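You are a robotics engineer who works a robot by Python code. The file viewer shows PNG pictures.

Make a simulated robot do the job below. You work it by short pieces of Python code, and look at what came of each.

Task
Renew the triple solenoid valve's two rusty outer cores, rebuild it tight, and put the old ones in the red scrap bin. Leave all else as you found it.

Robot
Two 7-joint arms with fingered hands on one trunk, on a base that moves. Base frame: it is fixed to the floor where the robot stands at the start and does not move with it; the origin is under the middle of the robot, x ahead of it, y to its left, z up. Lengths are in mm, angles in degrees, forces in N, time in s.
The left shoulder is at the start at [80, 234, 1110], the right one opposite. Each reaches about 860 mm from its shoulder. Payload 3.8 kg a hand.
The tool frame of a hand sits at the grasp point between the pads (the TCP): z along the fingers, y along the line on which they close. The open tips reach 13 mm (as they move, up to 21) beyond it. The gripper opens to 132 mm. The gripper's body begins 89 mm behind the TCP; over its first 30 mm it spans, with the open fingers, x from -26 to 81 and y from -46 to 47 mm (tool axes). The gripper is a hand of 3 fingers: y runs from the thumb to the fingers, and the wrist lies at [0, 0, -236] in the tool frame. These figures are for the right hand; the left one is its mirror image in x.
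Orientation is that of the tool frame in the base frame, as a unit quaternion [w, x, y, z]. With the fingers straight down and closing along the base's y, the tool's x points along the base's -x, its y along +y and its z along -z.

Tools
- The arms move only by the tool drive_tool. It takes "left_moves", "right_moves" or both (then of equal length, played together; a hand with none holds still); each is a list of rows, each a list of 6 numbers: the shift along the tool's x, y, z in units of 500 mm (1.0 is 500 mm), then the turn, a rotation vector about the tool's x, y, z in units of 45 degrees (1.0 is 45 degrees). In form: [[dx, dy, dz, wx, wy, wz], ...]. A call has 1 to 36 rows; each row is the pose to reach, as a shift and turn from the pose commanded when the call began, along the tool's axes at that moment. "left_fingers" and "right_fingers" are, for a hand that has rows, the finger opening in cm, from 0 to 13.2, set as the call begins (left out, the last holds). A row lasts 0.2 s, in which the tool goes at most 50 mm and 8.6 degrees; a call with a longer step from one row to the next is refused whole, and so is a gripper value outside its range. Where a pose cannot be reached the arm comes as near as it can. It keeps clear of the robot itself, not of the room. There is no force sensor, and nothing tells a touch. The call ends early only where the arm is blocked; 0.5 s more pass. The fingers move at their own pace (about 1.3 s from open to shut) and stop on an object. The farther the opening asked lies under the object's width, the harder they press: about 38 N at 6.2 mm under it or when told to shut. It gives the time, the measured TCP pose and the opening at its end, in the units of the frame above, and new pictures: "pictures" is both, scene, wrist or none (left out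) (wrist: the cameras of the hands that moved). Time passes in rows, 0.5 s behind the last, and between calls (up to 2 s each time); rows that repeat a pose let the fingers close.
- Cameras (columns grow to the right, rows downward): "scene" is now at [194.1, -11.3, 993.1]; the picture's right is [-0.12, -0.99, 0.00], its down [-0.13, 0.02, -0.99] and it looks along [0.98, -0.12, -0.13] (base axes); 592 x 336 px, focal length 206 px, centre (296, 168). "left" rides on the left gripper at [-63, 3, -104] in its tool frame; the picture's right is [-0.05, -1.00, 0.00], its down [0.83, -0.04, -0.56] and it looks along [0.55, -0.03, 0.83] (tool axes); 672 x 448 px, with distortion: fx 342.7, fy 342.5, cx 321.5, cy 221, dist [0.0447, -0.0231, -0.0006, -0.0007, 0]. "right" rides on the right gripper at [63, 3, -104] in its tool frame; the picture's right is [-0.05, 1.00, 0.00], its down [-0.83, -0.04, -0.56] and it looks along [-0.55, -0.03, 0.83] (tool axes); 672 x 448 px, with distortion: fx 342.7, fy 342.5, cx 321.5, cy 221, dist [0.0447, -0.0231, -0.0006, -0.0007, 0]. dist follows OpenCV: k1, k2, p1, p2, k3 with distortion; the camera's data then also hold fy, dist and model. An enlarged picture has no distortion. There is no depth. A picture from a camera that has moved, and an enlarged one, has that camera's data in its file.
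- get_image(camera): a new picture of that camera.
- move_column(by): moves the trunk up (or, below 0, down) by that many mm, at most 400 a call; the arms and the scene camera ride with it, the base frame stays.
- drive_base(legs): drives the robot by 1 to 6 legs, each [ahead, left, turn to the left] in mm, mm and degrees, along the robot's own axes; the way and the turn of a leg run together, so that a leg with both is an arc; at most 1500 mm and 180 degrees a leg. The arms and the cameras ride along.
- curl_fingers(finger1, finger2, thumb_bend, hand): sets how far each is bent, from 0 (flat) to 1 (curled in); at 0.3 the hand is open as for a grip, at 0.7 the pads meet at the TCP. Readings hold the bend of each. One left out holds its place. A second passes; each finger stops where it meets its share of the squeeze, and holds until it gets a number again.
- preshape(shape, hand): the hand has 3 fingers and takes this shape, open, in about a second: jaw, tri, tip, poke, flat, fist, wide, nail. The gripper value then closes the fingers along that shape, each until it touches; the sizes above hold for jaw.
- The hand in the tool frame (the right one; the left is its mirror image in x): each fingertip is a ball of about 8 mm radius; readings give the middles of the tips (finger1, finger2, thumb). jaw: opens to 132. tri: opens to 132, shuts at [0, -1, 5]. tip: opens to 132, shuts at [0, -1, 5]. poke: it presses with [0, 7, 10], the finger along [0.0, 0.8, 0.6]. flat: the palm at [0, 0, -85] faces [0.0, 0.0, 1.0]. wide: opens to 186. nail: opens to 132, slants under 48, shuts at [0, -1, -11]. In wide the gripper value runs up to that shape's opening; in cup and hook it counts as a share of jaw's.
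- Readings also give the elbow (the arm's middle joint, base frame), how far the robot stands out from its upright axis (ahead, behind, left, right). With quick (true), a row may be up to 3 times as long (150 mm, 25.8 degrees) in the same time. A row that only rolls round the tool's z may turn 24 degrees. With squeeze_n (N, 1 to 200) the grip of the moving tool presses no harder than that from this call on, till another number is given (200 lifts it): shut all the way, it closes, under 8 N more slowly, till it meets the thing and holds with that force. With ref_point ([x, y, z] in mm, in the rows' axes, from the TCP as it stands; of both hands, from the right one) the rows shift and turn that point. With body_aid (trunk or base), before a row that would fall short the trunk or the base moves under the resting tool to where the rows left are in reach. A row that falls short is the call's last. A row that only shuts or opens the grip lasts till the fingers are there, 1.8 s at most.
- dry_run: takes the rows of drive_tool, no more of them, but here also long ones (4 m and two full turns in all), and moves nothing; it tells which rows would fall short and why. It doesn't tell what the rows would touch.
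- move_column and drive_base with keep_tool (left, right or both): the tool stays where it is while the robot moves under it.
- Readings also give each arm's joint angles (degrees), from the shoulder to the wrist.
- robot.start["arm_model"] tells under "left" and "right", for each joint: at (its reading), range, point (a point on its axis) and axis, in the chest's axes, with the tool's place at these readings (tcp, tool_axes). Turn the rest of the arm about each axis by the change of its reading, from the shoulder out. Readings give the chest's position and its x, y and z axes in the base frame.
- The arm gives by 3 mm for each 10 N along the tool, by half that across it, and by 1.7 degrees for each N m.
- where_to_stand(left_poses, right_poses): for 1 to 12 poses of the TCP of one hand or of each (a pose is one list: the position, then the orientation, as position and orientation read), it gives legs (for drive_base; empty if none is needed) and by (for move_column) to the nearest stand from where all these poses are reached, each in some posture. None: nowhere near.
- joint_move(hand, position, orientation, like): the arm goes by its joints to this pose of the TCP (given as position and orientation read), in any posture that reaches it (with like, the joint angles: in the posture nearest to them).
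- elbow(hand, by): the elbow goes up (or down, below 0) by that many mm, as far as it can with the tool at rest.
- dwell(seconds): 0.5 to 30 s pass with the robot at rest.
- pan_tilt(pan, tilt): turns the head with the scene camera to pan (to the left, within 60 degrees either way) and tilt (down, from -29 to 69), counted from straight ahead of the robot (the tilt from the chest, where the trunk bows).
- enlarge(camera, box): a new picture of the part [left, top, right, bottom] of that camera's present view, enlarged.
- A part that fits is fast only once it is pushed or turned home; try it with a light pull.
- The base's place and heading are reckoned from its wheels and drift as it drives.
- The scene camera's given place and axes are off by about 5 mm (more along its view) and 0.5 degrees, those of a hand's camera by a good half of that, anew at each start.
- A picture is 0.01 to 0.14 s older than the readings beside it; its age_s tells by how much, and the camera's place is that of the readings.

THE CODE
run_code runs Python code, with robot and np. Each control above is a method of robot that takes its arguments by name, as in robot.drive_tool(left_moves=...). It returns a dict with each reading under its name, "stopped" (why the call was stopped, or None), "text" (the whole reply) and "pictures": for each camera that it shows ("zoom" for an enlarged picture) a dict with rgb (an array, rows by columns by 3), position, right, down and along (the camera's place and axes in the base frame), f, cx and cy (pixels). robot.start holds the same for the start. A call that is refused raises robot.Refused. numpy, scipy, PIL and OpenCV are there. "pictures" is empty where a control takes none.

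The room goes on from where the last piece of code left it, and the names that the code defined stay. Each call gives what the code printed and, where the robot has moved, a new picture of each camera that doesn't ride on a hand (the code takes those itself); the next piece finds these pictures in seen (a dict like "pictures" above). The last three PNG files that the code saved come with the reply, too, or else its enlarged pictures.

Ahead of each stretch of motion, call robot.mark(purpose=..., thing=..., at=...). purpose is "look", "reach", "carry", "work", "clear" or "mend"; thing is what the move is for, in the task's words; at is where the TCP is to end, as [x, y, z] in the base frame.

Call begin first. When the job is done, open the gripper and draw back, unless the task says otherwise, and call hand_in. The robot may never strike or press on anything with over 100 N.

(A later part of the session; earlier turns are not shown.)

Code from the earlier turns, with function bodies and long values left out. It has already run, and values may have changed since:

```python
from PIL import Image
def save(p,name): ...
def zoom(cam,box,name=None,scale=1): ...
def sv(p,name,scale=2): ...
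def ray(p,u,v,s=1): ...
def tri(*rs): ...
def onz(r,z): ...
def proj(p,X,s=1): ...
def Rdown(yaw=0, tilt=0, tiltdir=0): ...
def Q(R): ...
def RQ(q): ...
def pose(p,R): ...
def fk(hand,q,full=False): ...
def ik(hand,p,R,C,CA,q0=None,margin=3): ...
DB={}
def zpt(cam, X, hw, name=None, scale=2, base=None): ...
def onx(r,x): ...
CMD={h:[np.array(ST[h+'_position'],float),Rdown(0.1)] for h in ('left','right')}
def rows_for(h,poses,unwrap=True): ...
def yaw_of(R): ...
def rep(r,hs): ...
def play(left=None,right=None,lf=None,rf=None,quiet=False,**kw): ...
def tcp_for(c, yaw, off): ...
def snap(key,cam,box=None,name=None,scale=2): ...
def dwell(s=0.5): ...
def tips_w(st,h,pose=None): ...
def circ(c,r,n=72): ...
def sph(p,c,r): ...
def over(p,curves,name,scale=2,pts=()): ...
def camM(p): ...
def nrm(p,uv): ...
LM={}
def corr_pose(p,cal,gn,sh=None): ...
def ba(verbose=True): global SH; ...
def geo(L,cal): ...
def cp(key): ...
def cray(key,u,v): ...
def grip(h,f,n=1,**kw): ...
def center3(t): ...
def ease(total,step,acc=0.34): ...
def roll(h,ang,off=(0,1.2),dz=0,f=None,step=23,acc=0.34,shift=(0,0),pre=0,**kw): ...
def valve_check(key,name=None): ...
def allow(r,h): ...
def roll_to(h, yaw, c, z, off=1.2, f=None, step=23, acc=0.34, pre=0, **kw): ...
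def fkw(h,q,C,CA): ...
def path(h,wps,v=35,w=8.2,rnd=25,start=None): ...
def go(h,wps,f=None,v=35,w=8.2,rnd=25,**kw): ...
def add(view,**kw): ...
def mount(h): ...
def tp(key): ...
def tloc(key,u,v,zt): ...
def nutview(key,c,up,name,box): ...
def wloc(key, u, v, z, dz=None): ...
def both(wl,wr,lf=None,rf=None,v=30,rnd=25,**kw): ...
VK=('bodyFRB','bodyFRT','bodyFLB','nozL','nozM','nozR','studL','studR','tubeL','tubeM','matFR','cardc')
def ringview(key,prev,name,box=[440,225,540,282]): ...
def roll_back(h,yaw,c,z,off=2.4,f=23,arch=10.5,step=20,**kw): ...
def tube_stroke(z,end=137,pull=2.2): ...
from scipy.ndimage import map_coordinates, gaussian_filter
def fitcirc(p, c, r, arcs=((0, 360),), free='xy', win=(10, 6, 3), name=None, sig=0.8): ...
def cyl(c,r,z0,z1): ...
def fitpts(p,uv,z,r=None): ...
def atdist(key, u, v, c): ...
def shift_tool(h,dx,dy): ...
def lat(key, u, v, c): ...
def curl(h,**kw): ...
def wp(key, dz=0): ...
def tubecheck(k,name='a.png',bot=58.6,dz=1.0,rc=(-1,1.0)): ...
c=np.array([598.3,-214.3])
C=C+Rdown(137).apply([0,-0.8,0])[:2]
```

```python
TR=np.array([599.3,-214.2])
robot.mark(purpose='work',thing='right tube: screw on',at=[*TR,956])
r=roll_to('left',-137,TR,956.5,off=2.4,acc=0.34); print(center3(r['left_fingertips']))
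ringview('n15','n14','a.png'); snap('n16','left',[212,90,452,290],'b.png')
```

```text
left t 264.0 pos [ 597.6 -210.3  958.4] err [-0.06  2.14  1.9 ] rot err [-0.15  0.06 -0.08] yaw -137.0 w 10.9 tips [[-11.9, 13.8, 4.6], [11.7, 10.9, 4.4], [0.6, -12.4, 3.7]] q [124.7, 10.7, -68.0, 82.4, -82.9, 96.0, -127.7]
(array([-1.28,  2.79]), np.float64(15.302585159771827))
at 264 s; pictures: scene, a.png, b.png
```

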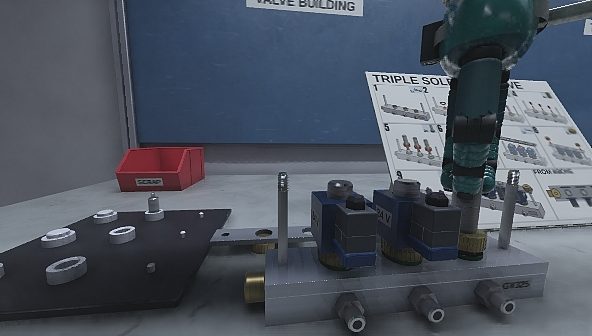

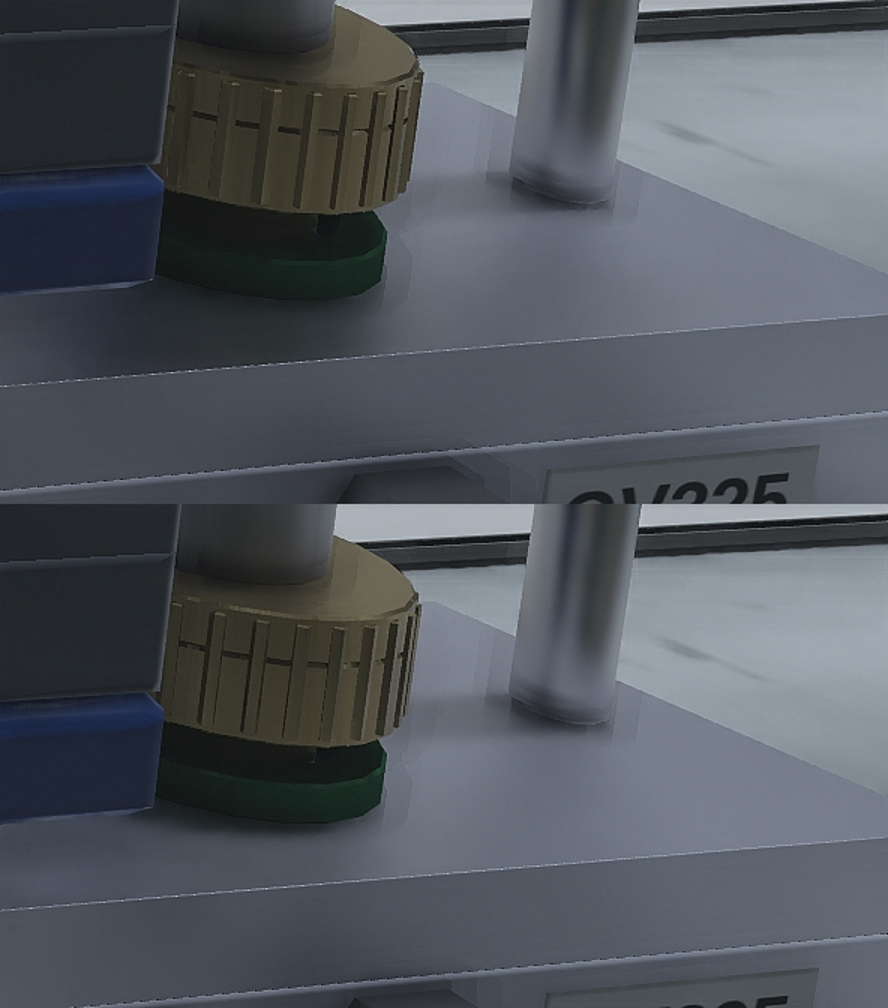

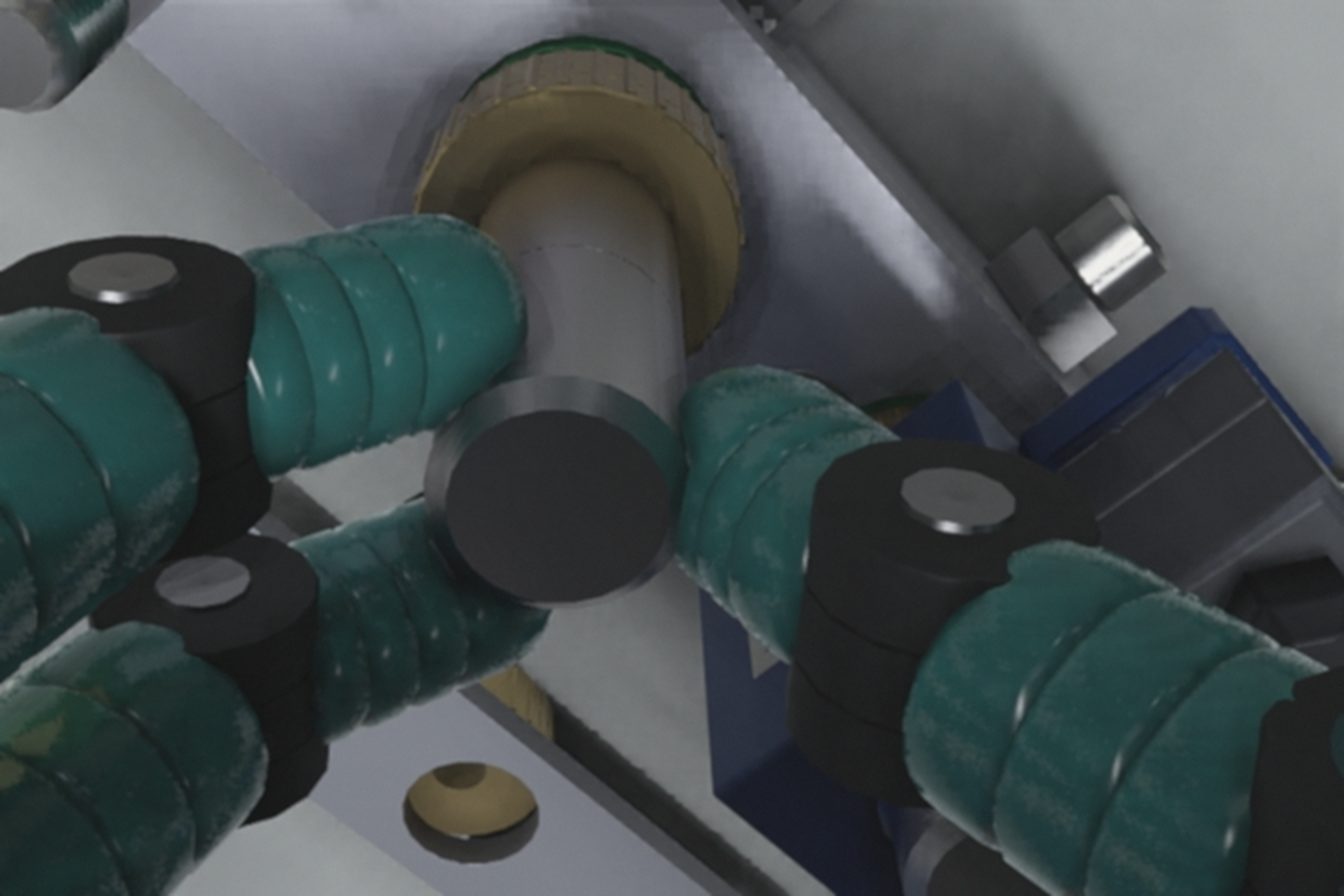

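```python
print(VK)
print(DB['n14']['position'],DB['n15']['position'],DB['n14']['along'],DB['n15']['along'])
print(onz(cray('n14',770,272),892),onz(cray('n15',770*1.0,295),892))
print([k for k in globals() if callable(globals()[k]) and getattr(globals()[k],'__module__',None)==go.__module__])
snap('n17','scene',[250,160,560,330]); p=cp('n17')
over(p,[],'a.png',pts=[LM[k] for k in LM if k in ('studR','studL','tubeM','tubeL')]+[LM[k] for k in VK] if isinstance(VK,(list,tuple)) else [])
```

```text
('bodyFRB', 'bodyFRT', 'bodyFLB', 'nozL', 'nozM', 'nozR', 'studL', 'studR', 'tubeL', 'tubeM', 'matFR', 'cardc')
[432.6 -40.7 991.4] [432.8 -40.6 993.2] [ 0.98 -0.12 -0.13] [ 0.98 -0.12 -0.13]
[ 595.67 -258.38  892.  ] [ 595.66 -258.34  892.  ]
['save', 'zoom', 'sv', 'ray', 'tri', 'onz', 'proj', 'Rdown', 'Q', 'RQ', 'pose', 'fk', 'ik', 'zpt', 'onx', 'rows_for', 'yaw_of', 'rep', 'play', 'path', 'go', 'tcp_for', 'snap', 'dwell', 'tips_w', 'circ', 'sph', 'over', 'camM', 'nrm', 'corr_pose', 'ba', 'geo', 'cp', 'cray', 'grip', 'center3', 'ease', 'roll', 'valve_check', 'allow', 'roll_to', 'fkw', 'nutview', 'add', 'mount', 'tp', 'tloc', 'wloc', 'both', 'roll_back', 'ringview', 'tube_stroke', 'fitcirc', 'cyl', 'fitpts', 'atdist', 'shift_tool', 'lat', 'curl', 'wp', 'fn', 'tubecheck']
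at 264 s; pictures: a.png
```

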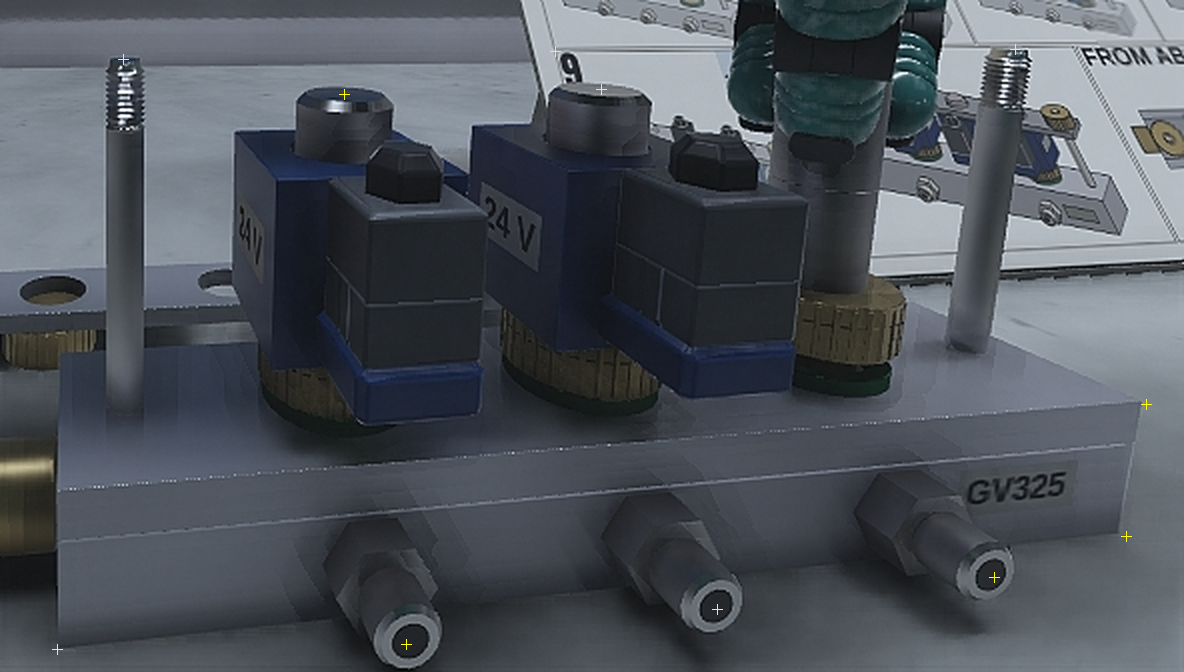

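```python
def on_stroke(z,sq=22,end=-137,h='left',start=137,c=None,push=0.7,**kw):
    c=TR if c is None else c
    r=roll_back(h,start,c,z,quiet=True)
    if r['stopped']: return r
    r=grip(h,0,squeeze_n=sq,quiet=True); print('grip',center3(r[h+'_fingertips']),r[h+'_gripper_width'])
    r=roll_to(h,end,c,z-abs(end-start)/360-push,off=2.4,acc=0.5,**kw); print(center3(r[h+'_fingertips'])); return r
for z in (960.0,959.3,958.6):
    r=on_stroke(z)
    if r['stopped']: break
ringview('n18','n15','a.png'); snap('n19','left',[212,90,452,290],'b.png')
```

```text
grip (array([0.3 , 1.98]), np.float64(16.081424483628826)) 12.8
left t 272.6 pos [ 596.6 -210.7  957.2] err [-1.06  1.74 -1.34] rot err [-0.11 -0.04 -0.18] yaw -137.0 w 12.2 tips [[-11.6, 12.8, 5.3], [11.1, 12.2, 3.4], [0.2, -13.3, 3.2]] q [124.2, 10.5, -68.1, 82.5, -83.3, 95.8, -127.8]
(array([-0.53,  2.09]), np.float64(15.406656065543737))
grip (array([-0.31,  2.11]), np.float64(15.916966657821675)) 10.5
left t 281.3 pos [ 596.8 -211.5  957.1] err [-0.86  0.94 -0.74] rot err [-0.06 -0.15 -0.18] yaw -137.0 w 10.6 tips [[-12.1, 12.8, 5.1], [12.4, 11.7, 5.5], [-0.1, -12.7, 4.5]] q [124.2, 10.5, -68.3, 82.6, -83.3, 95.6, -127.8]
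(array([-0.27,  2.79]), np.float64(15.492314165810383))
grip (array([-0.01,  2.82]), np.float64(15.92327084283569)) 11.6
left t 290.6 pos [ 595.7 -210.2  956.3] err [-1.96  2.24 -0.84] rot err [ 0.11  0.04 -0.08] yaw -137.0 w 11.3 tips [[-12.0, 13.3, 5.1], [11.8, 13.7, 4.8], [-0.3, -13.1, 2.9]] q [125.1, 10.5, -68.3, 82.4, -82.8, 95.9, -127.6]
(array([0.08, 2.86]), np.float64(15.964992500396729))
at 291 s; pictures: scene, a.png, b.png
```

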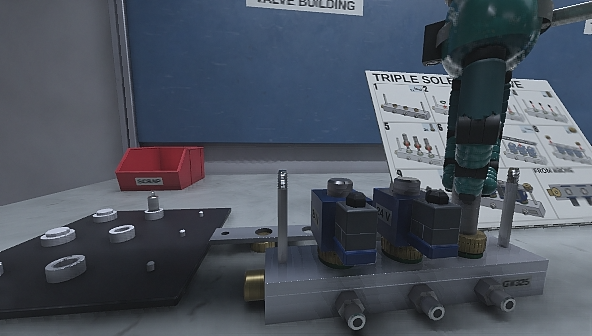

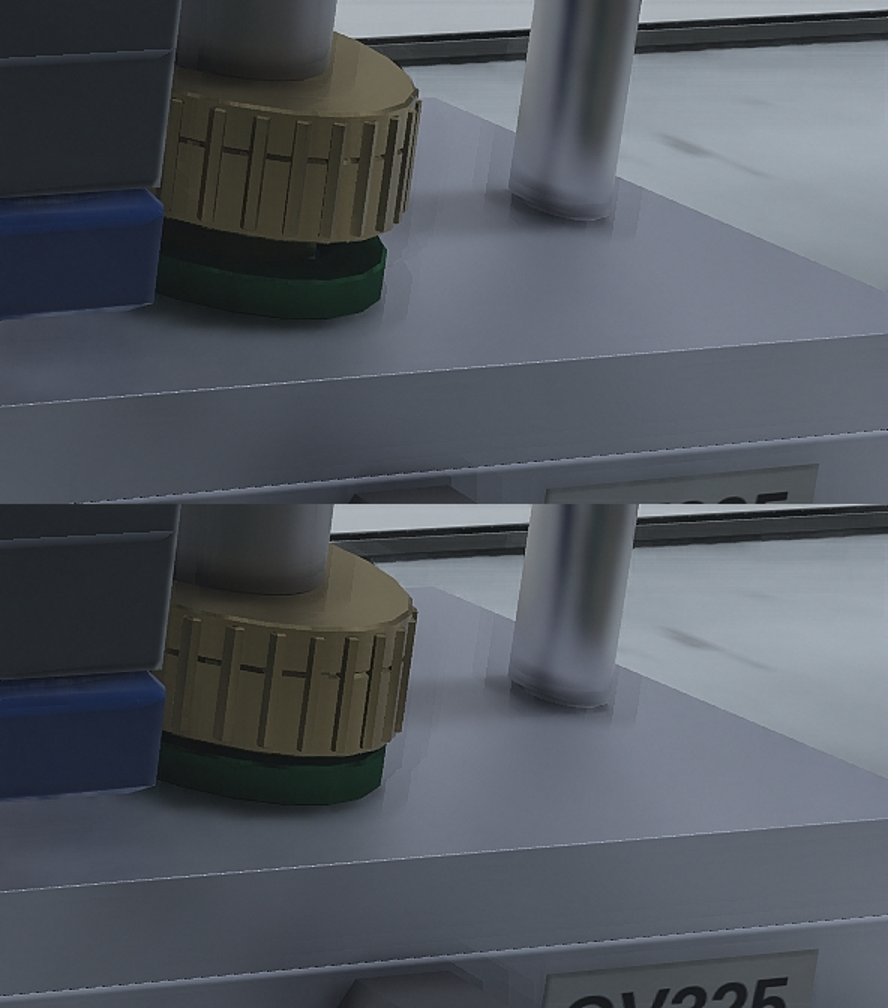

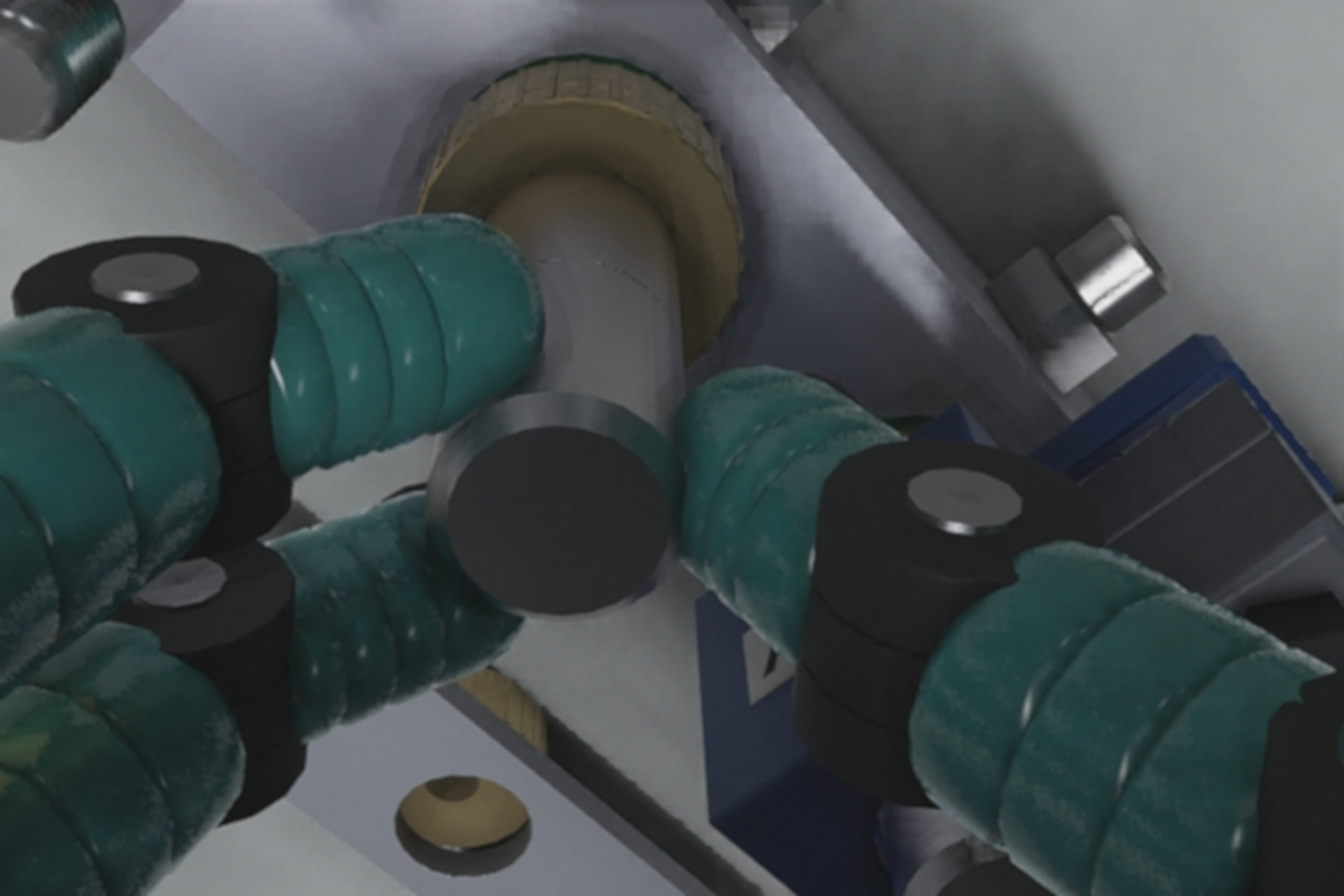

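```python
ks=[(k,DB[k]['state'].get('clock'),round(DB[k]['f']),round(DB[k]['cx']),round(DB[k]['cy'])) for k in DB if DB[k].get('cam')=='scene' and 'state' in DB[k]]
print(ks)
print(DB['n18']['f'],DB['n18']['cx'],DB['n18']['cy'])
```

```text
[('S1a', 2.3, 1015, 202, 40), ('S1b', 2.3, 1107, -802, 71), ('S1c', 2.3, 623, 836, -36), ('S2a', 4.0, 628, -312, 192), ('S2z', 4.5, 853, -636, 220), ('S2y', 4.5, 801, -561, 382), ('S2x', 4.5, 864, 825, 349), ('S3', 6.9, 853, -636, 158), ('S3b', 6.9, 380, 104, 25), ('S4b', 8.5, 380, 104, 25), ('S4', 8.5, 1212, -1024, 136), ('S5', 12.7, 1212, -1024, 136), ('S7', 22.3, 1212, -1024, 136), ('S8', 31.7, 1212, -1024, 136), ('S8b', 31.7, 358, 115, 44), ('S8c', 31.7, 813, -578, -304), ('S9', 41.2, 1212, -1024, 136), ('S10', 50.7, 1212, -1024, 136), ('S12', 62.5, 864, 300, 202), ('S13', 62.5, 801, -561, 226), ('S14', 65.5, 1212, 373, 118), ('S15', 79.9, 1212, 373, 118), ('S16', 108.1, 1212, 373, 118), ('S20', 117.9, 346, 94, 80), ('S21', 119.3, 346, 94, 114), ('S22', 122.0, 864, 489, -92), ('S23', 122.0, 658, 75, -54), ('S24', 122.0, 813, -491, -87), ('S26', 129.7, 384, 40, 108), ('S27', 132.5, 576, -237, -6), ('S28', 134.6, 329, 118, 125), ('S29', 137.9, 406, 7, 115), ('S30', 140.3, 1212, -848, -336), ('S31', 141.8, 1212, -848, -336), ('S31b', 141.8, 297, 196, 93), ('S31c', 141.8, 813, -578, -304), ('S31d', 141.8, 1015, 227, -493), ('S32', 144.8, 1212, -848, -336), ('S33', 154.0, 1212, -848, -336), ('S34', 163.0, 1212, -848, -336), ('S35', 171.6, 1212, -848, -336), ('S36', 180.3, 1212, -848, -336), ('S37', 188.7, 1212, -848, -336), ('S38', 190.8, 628, -297, 9), ('S41', 198.1, 628, -297, 9), ('S42', 200.6, 864, -477, -50), ('S43', 202.4, 477, -94, 88), ('S44', 202.4, 1502, -1048, 241), ('S45', 205.9, 768, 1105, -82), ('S46', 207.3, 987, 1417,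 -154), ('S48', 209.1, 987, 1417, -154), ('S50', 209.6, 987, 1417, -154), ('S51', 210.7, 987, 1417, -154), ('S52', 212.2, 987, 1417, -154), ('S53', 215.8, 628, -297, 9), ('S54', 218.4, 864, -477, -113), ('S55', 220.4, 477, -94, 88), ('S56', 224.8, 691, 753, 228), ('S58', 232.1, 768, 1105, -82), ('S59', 233.3, 768, 1105, -82), ('S60', 235.6, 768, 1105, -82), ('S61', 236.7, 768, 1105, -82), ('S62', 238.3, 628, 904, -6), ('S63', 242.6, 987, -587, -154), ('S64', 244.9, 987, -587, -154), ('S66', 248.5, 628, -297, 9), ('S67', 251.0, 768, 262, 67), ('S68', 251.0, 628, 177, 55), ('n1', 251.0, 206, 296, 168), ('n7', 257.6, 576, -191, 50), ('n10', 258.6, 691, -289, -7), ('n12', 259.8, 864, -477, -134), ('n14', 260.8, 1212, -848, -336), ('n15', 264.0, 1212, -848, -336), ('n17', 264.0, 393, 88, 21), ('n18', 290.6, 1212, -848, -336)]
1212.4 -847.6 -336.0
at 291 s; pictures: none, as the robot has not moved
```

```python
def ringz(key,c=(598.3,-214.3),guess=908.5):
    p=cp(key)
    x,e=fitcirc(p,[c[0],c[1],guess],16.3,arcs=((170,300),),free='xyz',win=(8,4,3))
    return x,e
def crop(key,box=(200,0,620,420)): return Image.fromarray(DB[key]['rgb']).resize((1184,672)).crop(box)
im=Image.new('RGB',(1680,420))
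for i,k in enumerate(['S30','S31','S32','n18']): im.paste(crop(k,(200,20,620,440)),(420*i,0))
im.save('a.png')
for k in ['S30','S31','S32','n18']: print(k,DB[k]['position'],DB[k]['state'].get('left_position'))
```

```text
S30 [432.6 -40.7 992.8] [596.3, -211.0, 954.9]
S31 [433.  -41.2 992.7] [596.2, -212.7, 956.1]
S32 [433.4 -41.  996.4] [600.9, -211.6, 957.5]
n18 [432.8 -40.8 991.6] [595.7, -210.2, 956.3]
at 291 s; pictures: a.png
```

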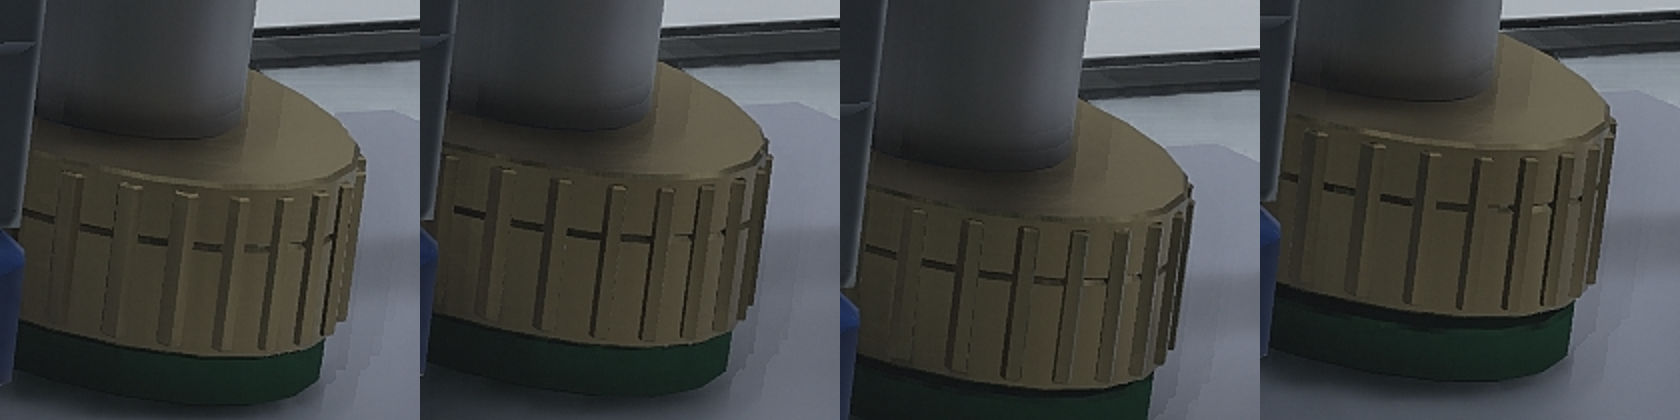

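```python
r=on_stroke(958.0)
snap('n20','scene',[440,225,540,282])
im=Image.new('RGB',(1260,420))
for i,k in enumerate(['S30','n18','n20']): im.paste(crop(k,(200,20,620,440)),(420*i,0))
im.save('a.png')
```

```text
grip (array([1.42, 2.36]), np.float64(15.569501819038287)) 10.3
left t 299.8 pos [ 595.2 -212.3  955.3] err [-2.46  0.14 -1.24] rot err [ 0.15 -0.06 -0.44] yaw -137.0 w 9.8 tips [[-11.9, 10.3, 5.1], [12.0, 13.5, 5.0], [-0.4, -13.1, 4.3]] q [124.7, 10.4, -68.9, 82.5, -82.8, 95.1, -127.8]
(array([1.34, 2.28]), np.float64(15.477907737814279))
at 300 s; pictures: scene, a.png
```

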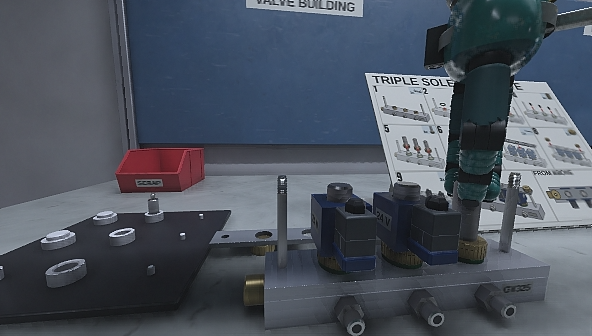

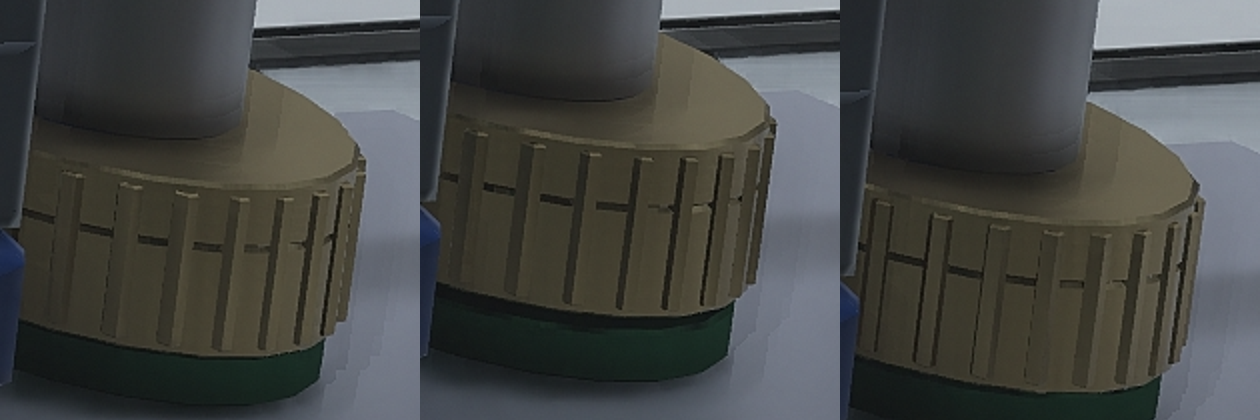

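```python
print(DB['n20']['position'])
def ringcrop(key,c=(598.3,-214.3),z=899,w=210):
    p=cp(key); u,v=proj(p,[c[0],c[1],z],2); u=int(round(u));v=int(round(v))
    return Image.fromarray(DB[key]['rgb']).resize((1184,672),Image.LANCZOS).crop((u-w+100,v-w+30,u+w+100,v+w+30))
def strip(keys,name,**kw):
    ims=[ringcrop(k,**kw) for k in keys]; im=Image.new('RGB',(sum(i.width for i in ims),ims[0].height)); x=0
    for i in ims: im.paste(i,(x,0)); x+=i.width
    im.save(name)
strip(['S30','S31','n18','n20'],'a.png')
def vcheck(key,name='b.png'):
    snap(key,'scene',[250,160,560,334]); p=cp(key); over(p,[],name,pts=[LM[k] for k in VK])
vcheck('n21')
```

```text
[432.9 -41.2 995.5]
at 300 s; pictures: a.png, b.png
```

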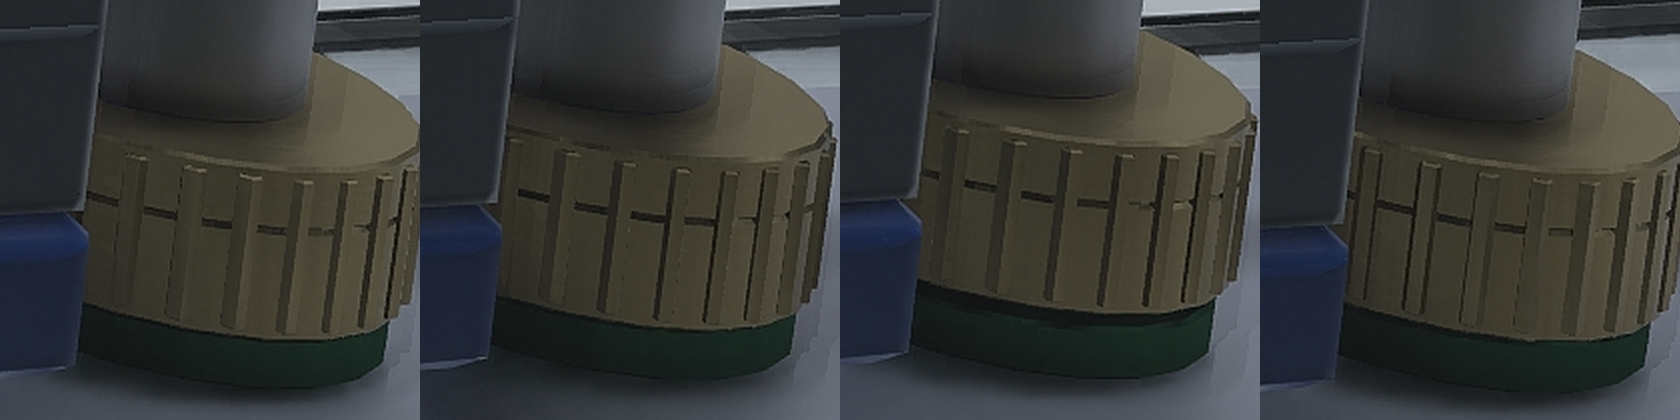

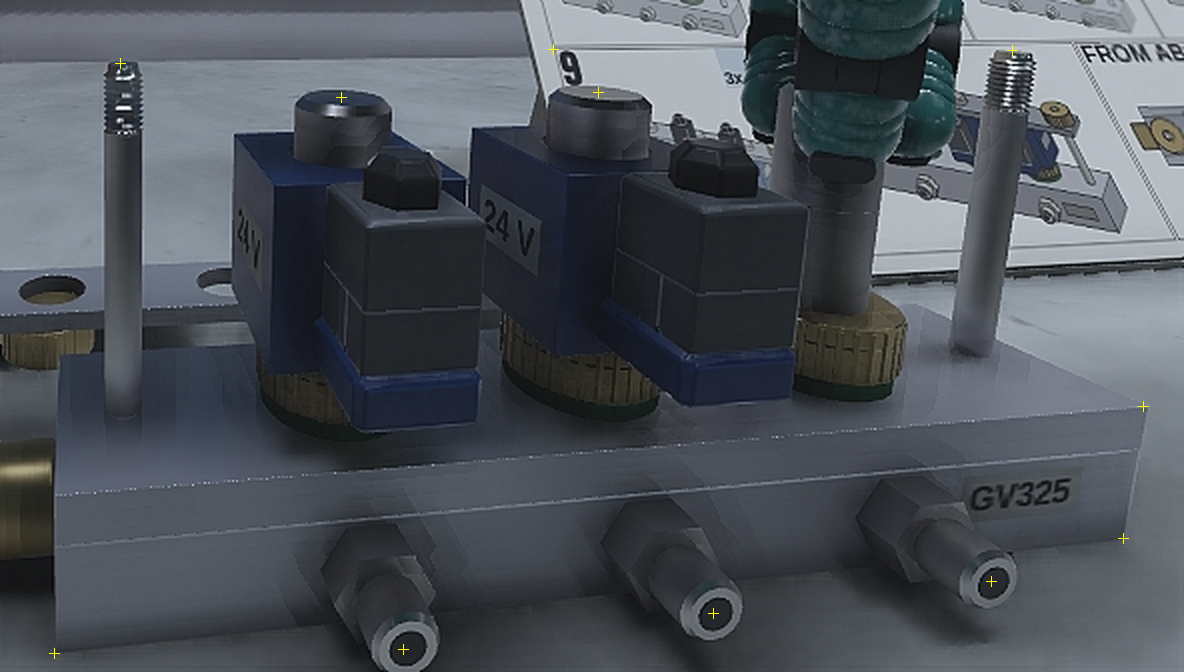

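```python
TR=np.array([598.8,-214.0])
r=roll_back('left',137,TR,957.3,quiet=True)
r=grip('left',0,squeeze_n=200); print(center3(r['left_fingertips']))
snap('n22','left',[272,80,392,160]); snap('n22s','scene',[440,225,540,282])
r=roll_to('left',57,TR,956.8,off=2.4,acc=0.5,step=16); print(center3(r['left_fingertips']))
snap('n23','left',[272,80,392,160]); snap('n23s','scene',[440,225,540,282])
def pair(keys,name):
    Image.fromarray(np.vstack([DB[k]['rgb'] for k in keys])).save(name)
pair(['n22','n23'],'a.png'); strip(['S30','n22s','n23s'],'b.png'); vcheck('n24','c.png')
```

```text
left t 306.1 pos [ 598.7 -209.1  958.2] err [-1.74  3.14  0.9 ] rot err [-0.06  0.15 -0.33] yaw 137.0 w 11.7 tips [[-12.5, 11.9, 5.4], [11.8, 12.2, 5.4], [-0.5, -12.5, 2.8]] q [141.5, 14.5, -88.4, 82.3, -62.8, 78.1, 140.2]
(array([-0.24,  2.78]), np.float64(15.283156866983662))
left t 307.7 pos [ 601.2 -212.9  956.7] err [ 0.39  2.41 -0.1 ] rot err [-0.12  0.46 -0.38] yaw 57.0 w 11.6 tips [[-11.7, 12.5, 3.9], [11.8, 12.2, 5.4], [-0.5, -12.5, 2.8]] q [134.7, 13.2, -80.6, 81.2, -70.6, 84.5, 62.4]
(array([-0.07,  2.7 ]), np.float64(15.206001376782183))
at 308 s; pictures: scene, a.png, b.png, c.png
```

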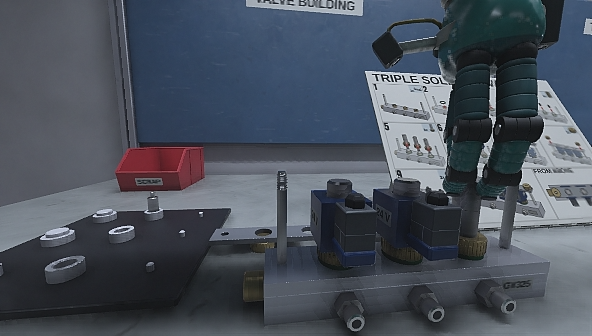

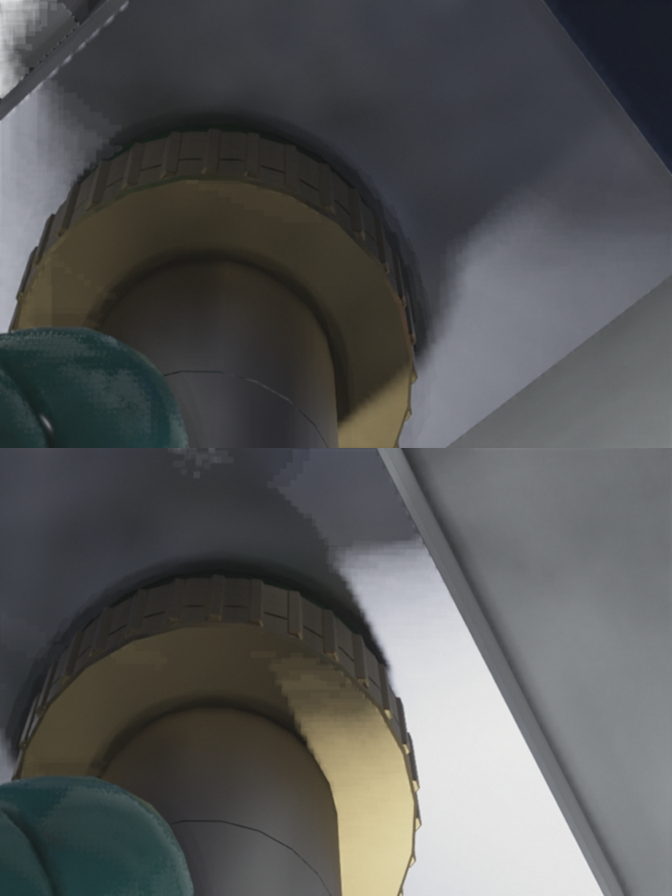

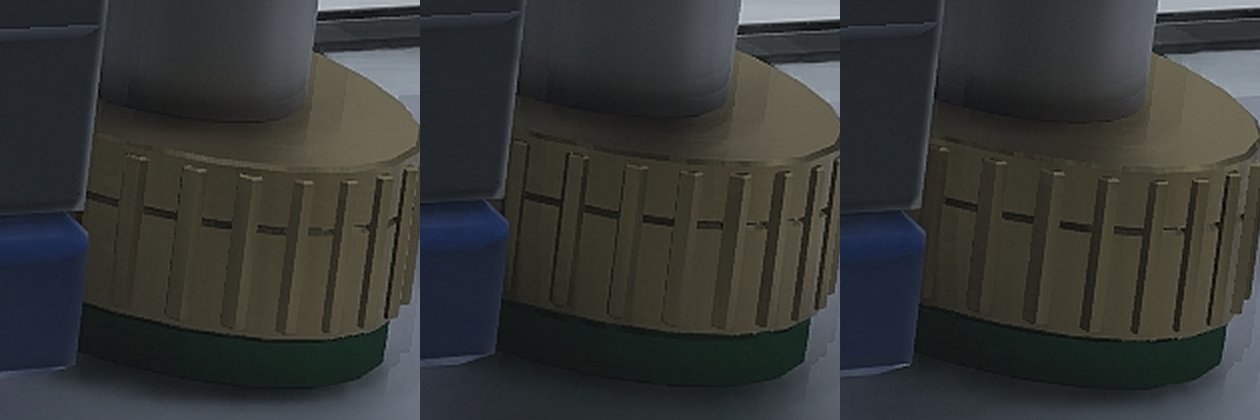

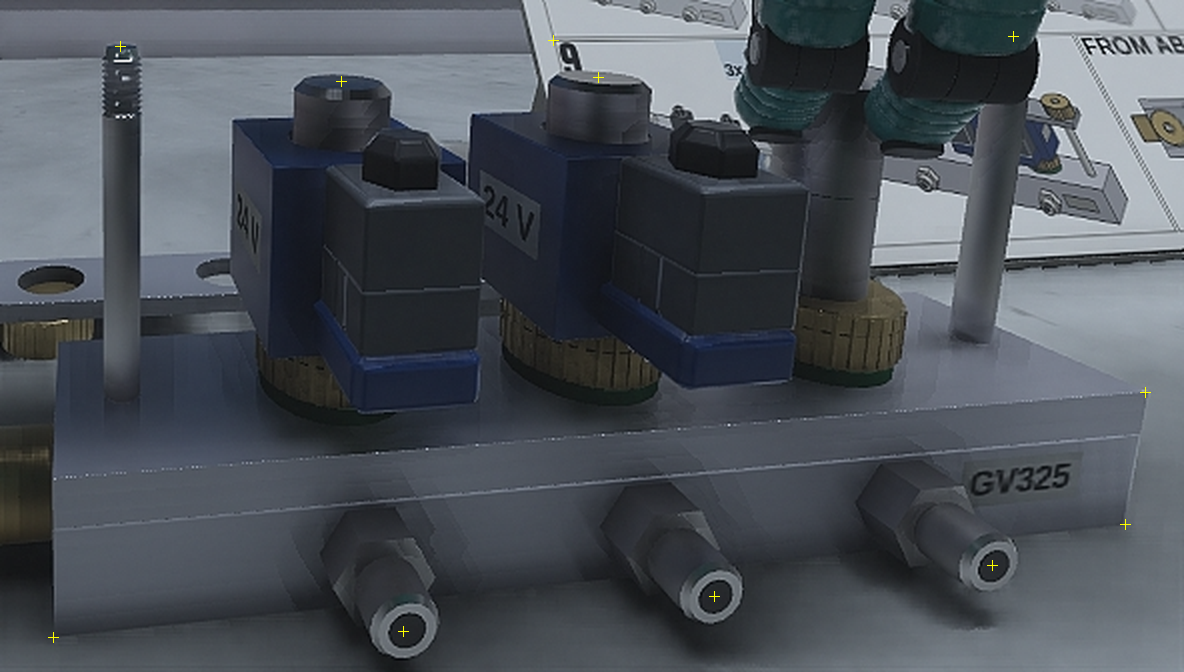

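```python
def ribs(key,c=(598.0,-214.0),z=900.0,r=16.5):
    # brightness round the ring as the scene camera sees it, by world angle
    p=cp(key); I=p['rgb'].astype(float).mean(2); A=np.arange(95,190,0.25)
    V=0
    for zz in (z-2,z-1,z,z+1,z+2):
        U=np.array([proj(p,[c[0]+r*np.cos(np.radians(a)),c[1]+r*np.sin(np.radians(a)),zz]) for a in A]); V=V+map_coordinates(I,[U[:,1]-.5,U[:,0]-.5],order=1,mode='nearest')
    return A,V/5
r=roll_to('left',37,TR,956.8,off=2.4,acc=0.5,step=10); print(center3(r['left_fingertips']))
snap('n25','left',[272,80,392,160]); snap('n25s','scene',[440,225,540,282])
pair(['n23','n25'],'a.png'); strip(['S30','n23s','n25s'],'b.png'); vcheck('n26','c.png')
```

```text
left t 308.6 pos [ 600.5 -215.9  957.3] err [0.26 0.02 0.5 ] rot err [-0.07  0.22 -0.06] yaw 37.0 w 11.6 tips [[-11.7, 12.5, 3.9], [11.8, 12.2, 5.4], [-0.5, -12.5, 2.8]] q [133.5, 12.7, -78.9, 81.1, -72.4, 86.0, 43.5]
(array([-0.07,  2.7 ]), np.float64(15.206001376782183))
at 309 s; pictures: scene, a.png, b.png, c.png
```

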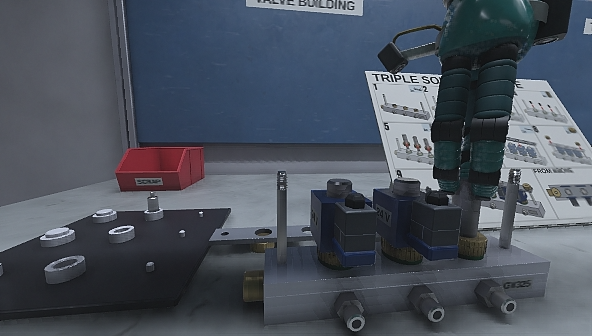

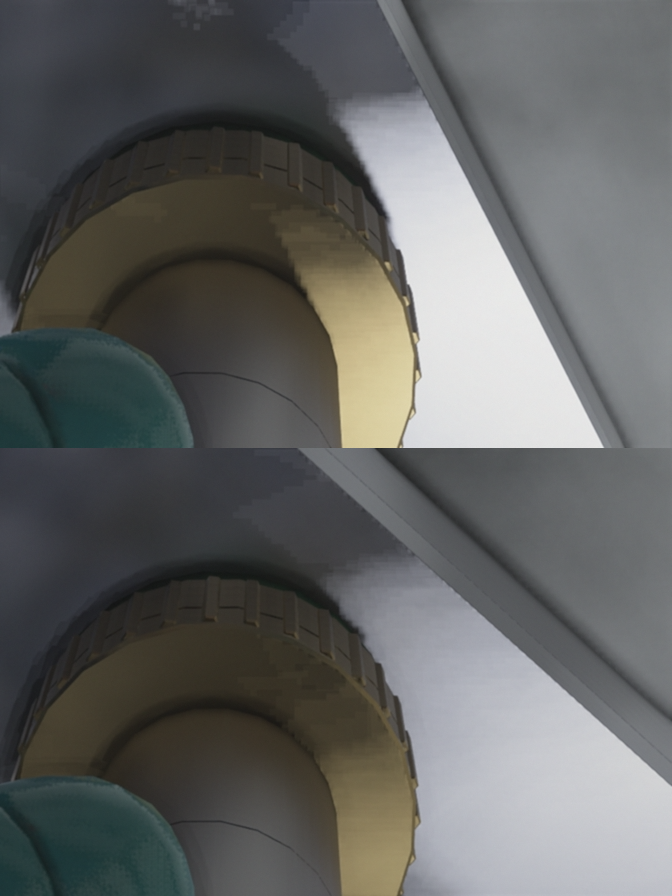

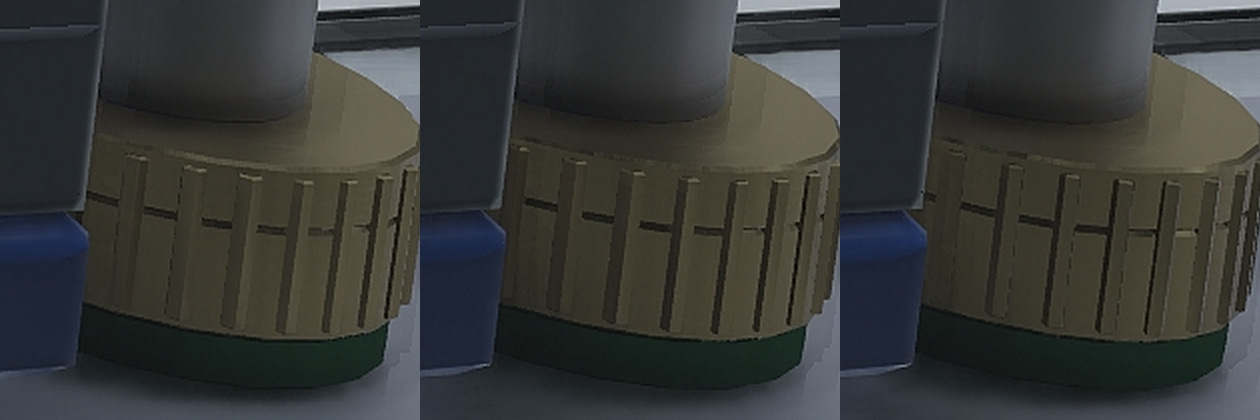

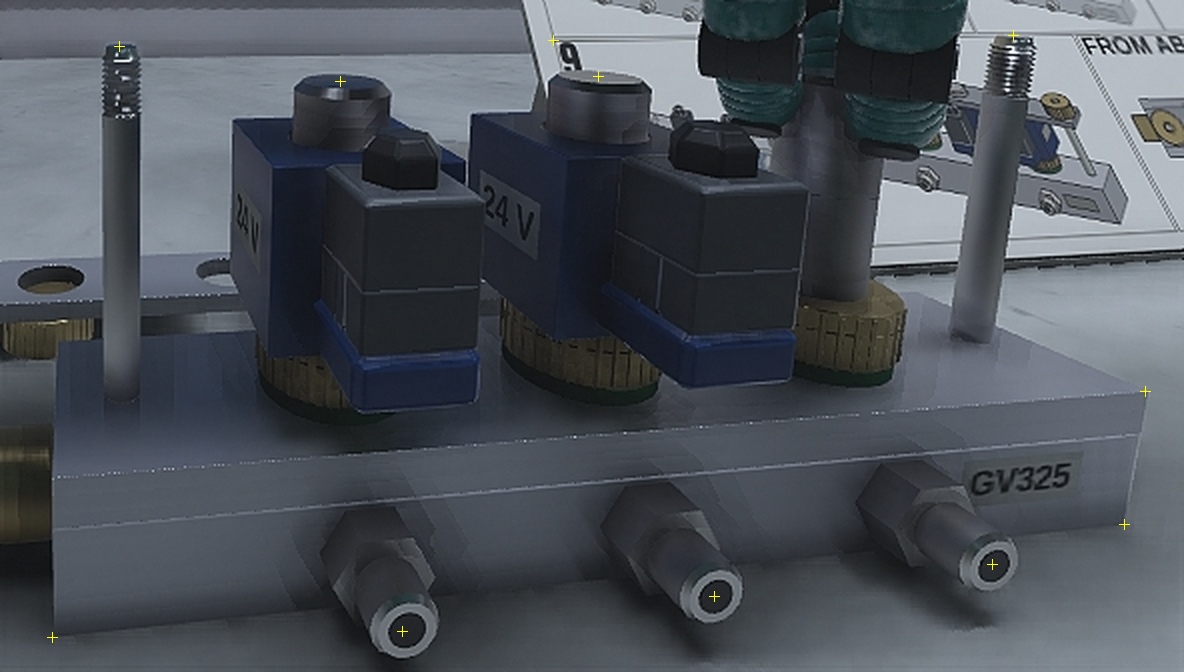

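```python
r=roll_to('left',19,TR,956.8,off=2.4,acc=0.5,step=9); print(center3(r['left_fingertips']))
snap('n27','left',[272,80,392,160]); snap('n27s','scene',[440,225,540,282])
pair(['n25','n27'],'a.png'); strip(['S30','n25s','n27s'],'b.png'); vcheck('n28','c.png')
```

```text
left t 309.5 pos [ 600.5 -215.7  956.5] err [ 0.92  0.57 -0.3 ] rot err [0.3  0.28 0.  ] yaw 19.0 w 11.6 tips [[-11.9, 11.5, 4.7], [11.6, 13.1, 3.7], [-0.5, -12.5, 2.8]] q [132.5, 12.1, -77.4, 80.7, -73.7, 87.6, 25.8]
(array([0.5 , 2.68]), np.float64(15.217911513626428))
at 310 s; pictures: scene, a.png, b.png, c.png
```

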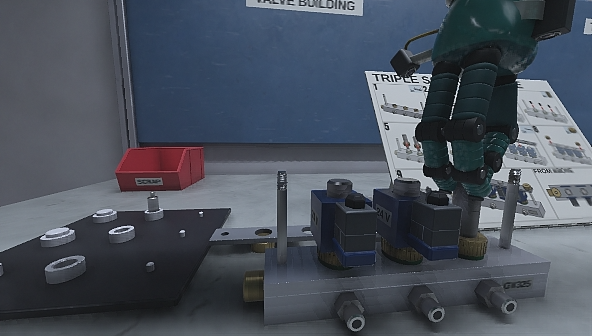

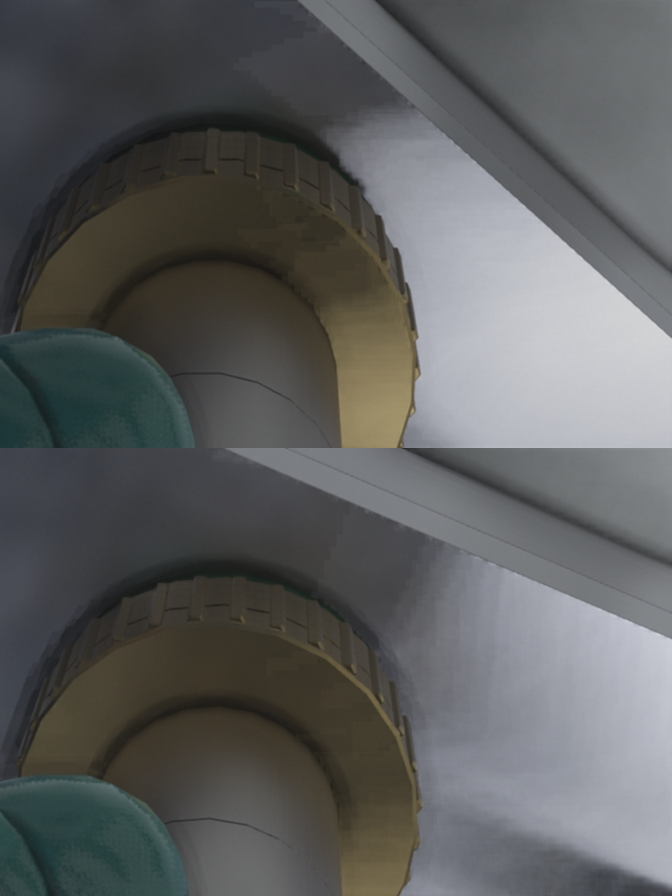

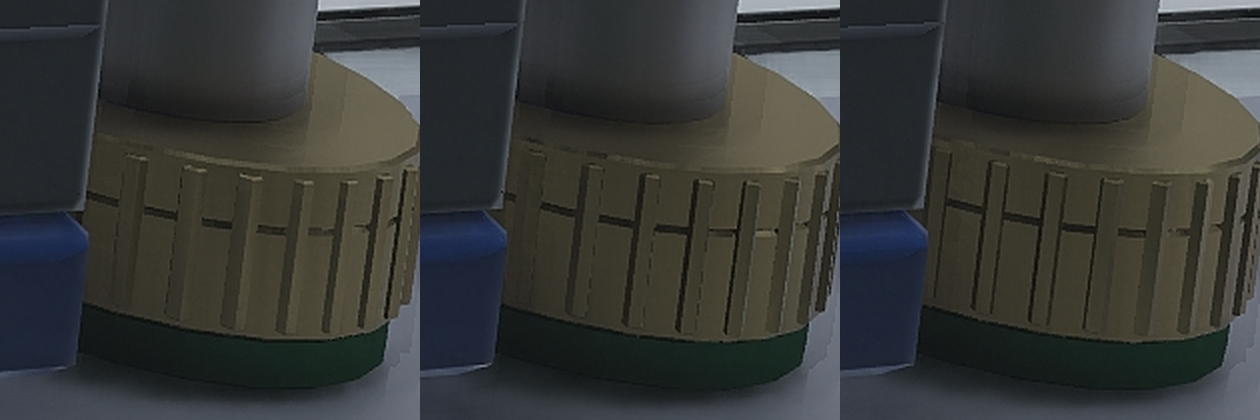

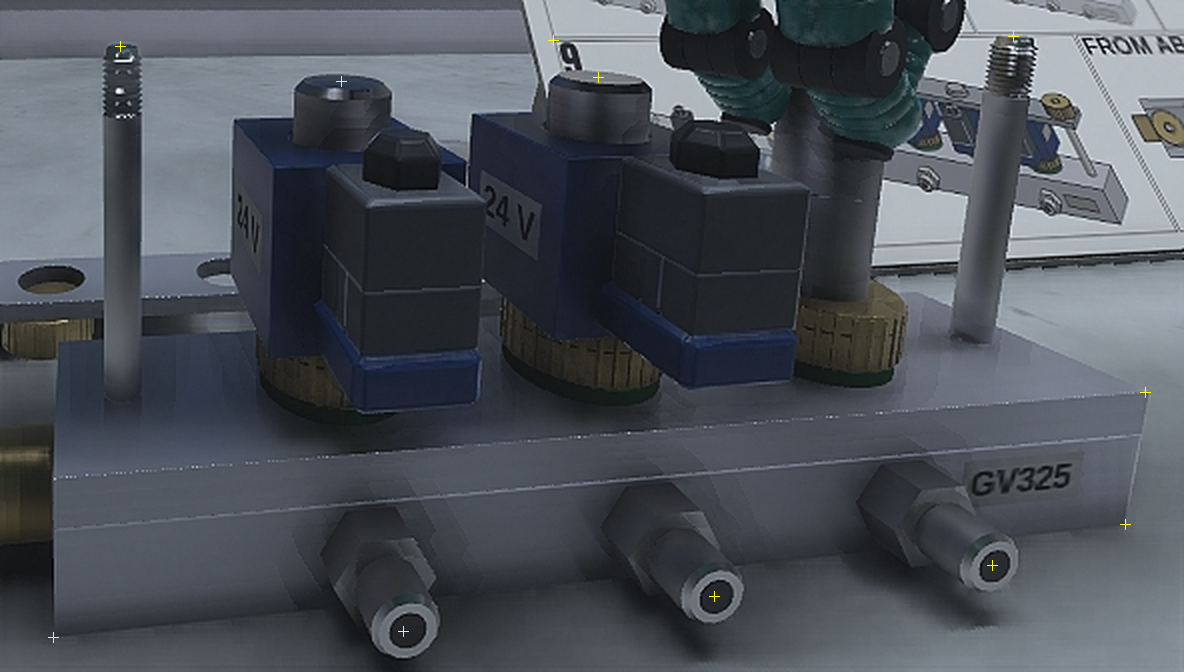

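```python
r=roll_to('left',11,TR,956.8,off=2.4,acc=1,step=8); print(center3(r['left_fingertips']))
snap('n29','left',[272,80,392,160]); snap('n29s','scene',[440,225,540,282])
pair(['n27','n29'],'a.png'); strip(['n25s','n27s','n29s'],'b.png'); vcheck('n30','c.png')
```

```text
left t 310.1 pos [ 597.9 -216.3  956.7] err [-1.36  0.06 -0.1 ] rot err [0.11 0.01 0.59] yaw 11.0 w 11.6 tips [[-11.9, 11.5, 4.7], [13.0, 12.4, 3.6], [-0.5, -12.5, 2.8]] q [132.1, 11.9, -76.9, 80.9, -74.5, 88.0, 18.7]
(array([0.88, 2.86]), np.float64(15.423996043130295))
at 310 s; pictures: scene, a.png, b.png, c.png
```

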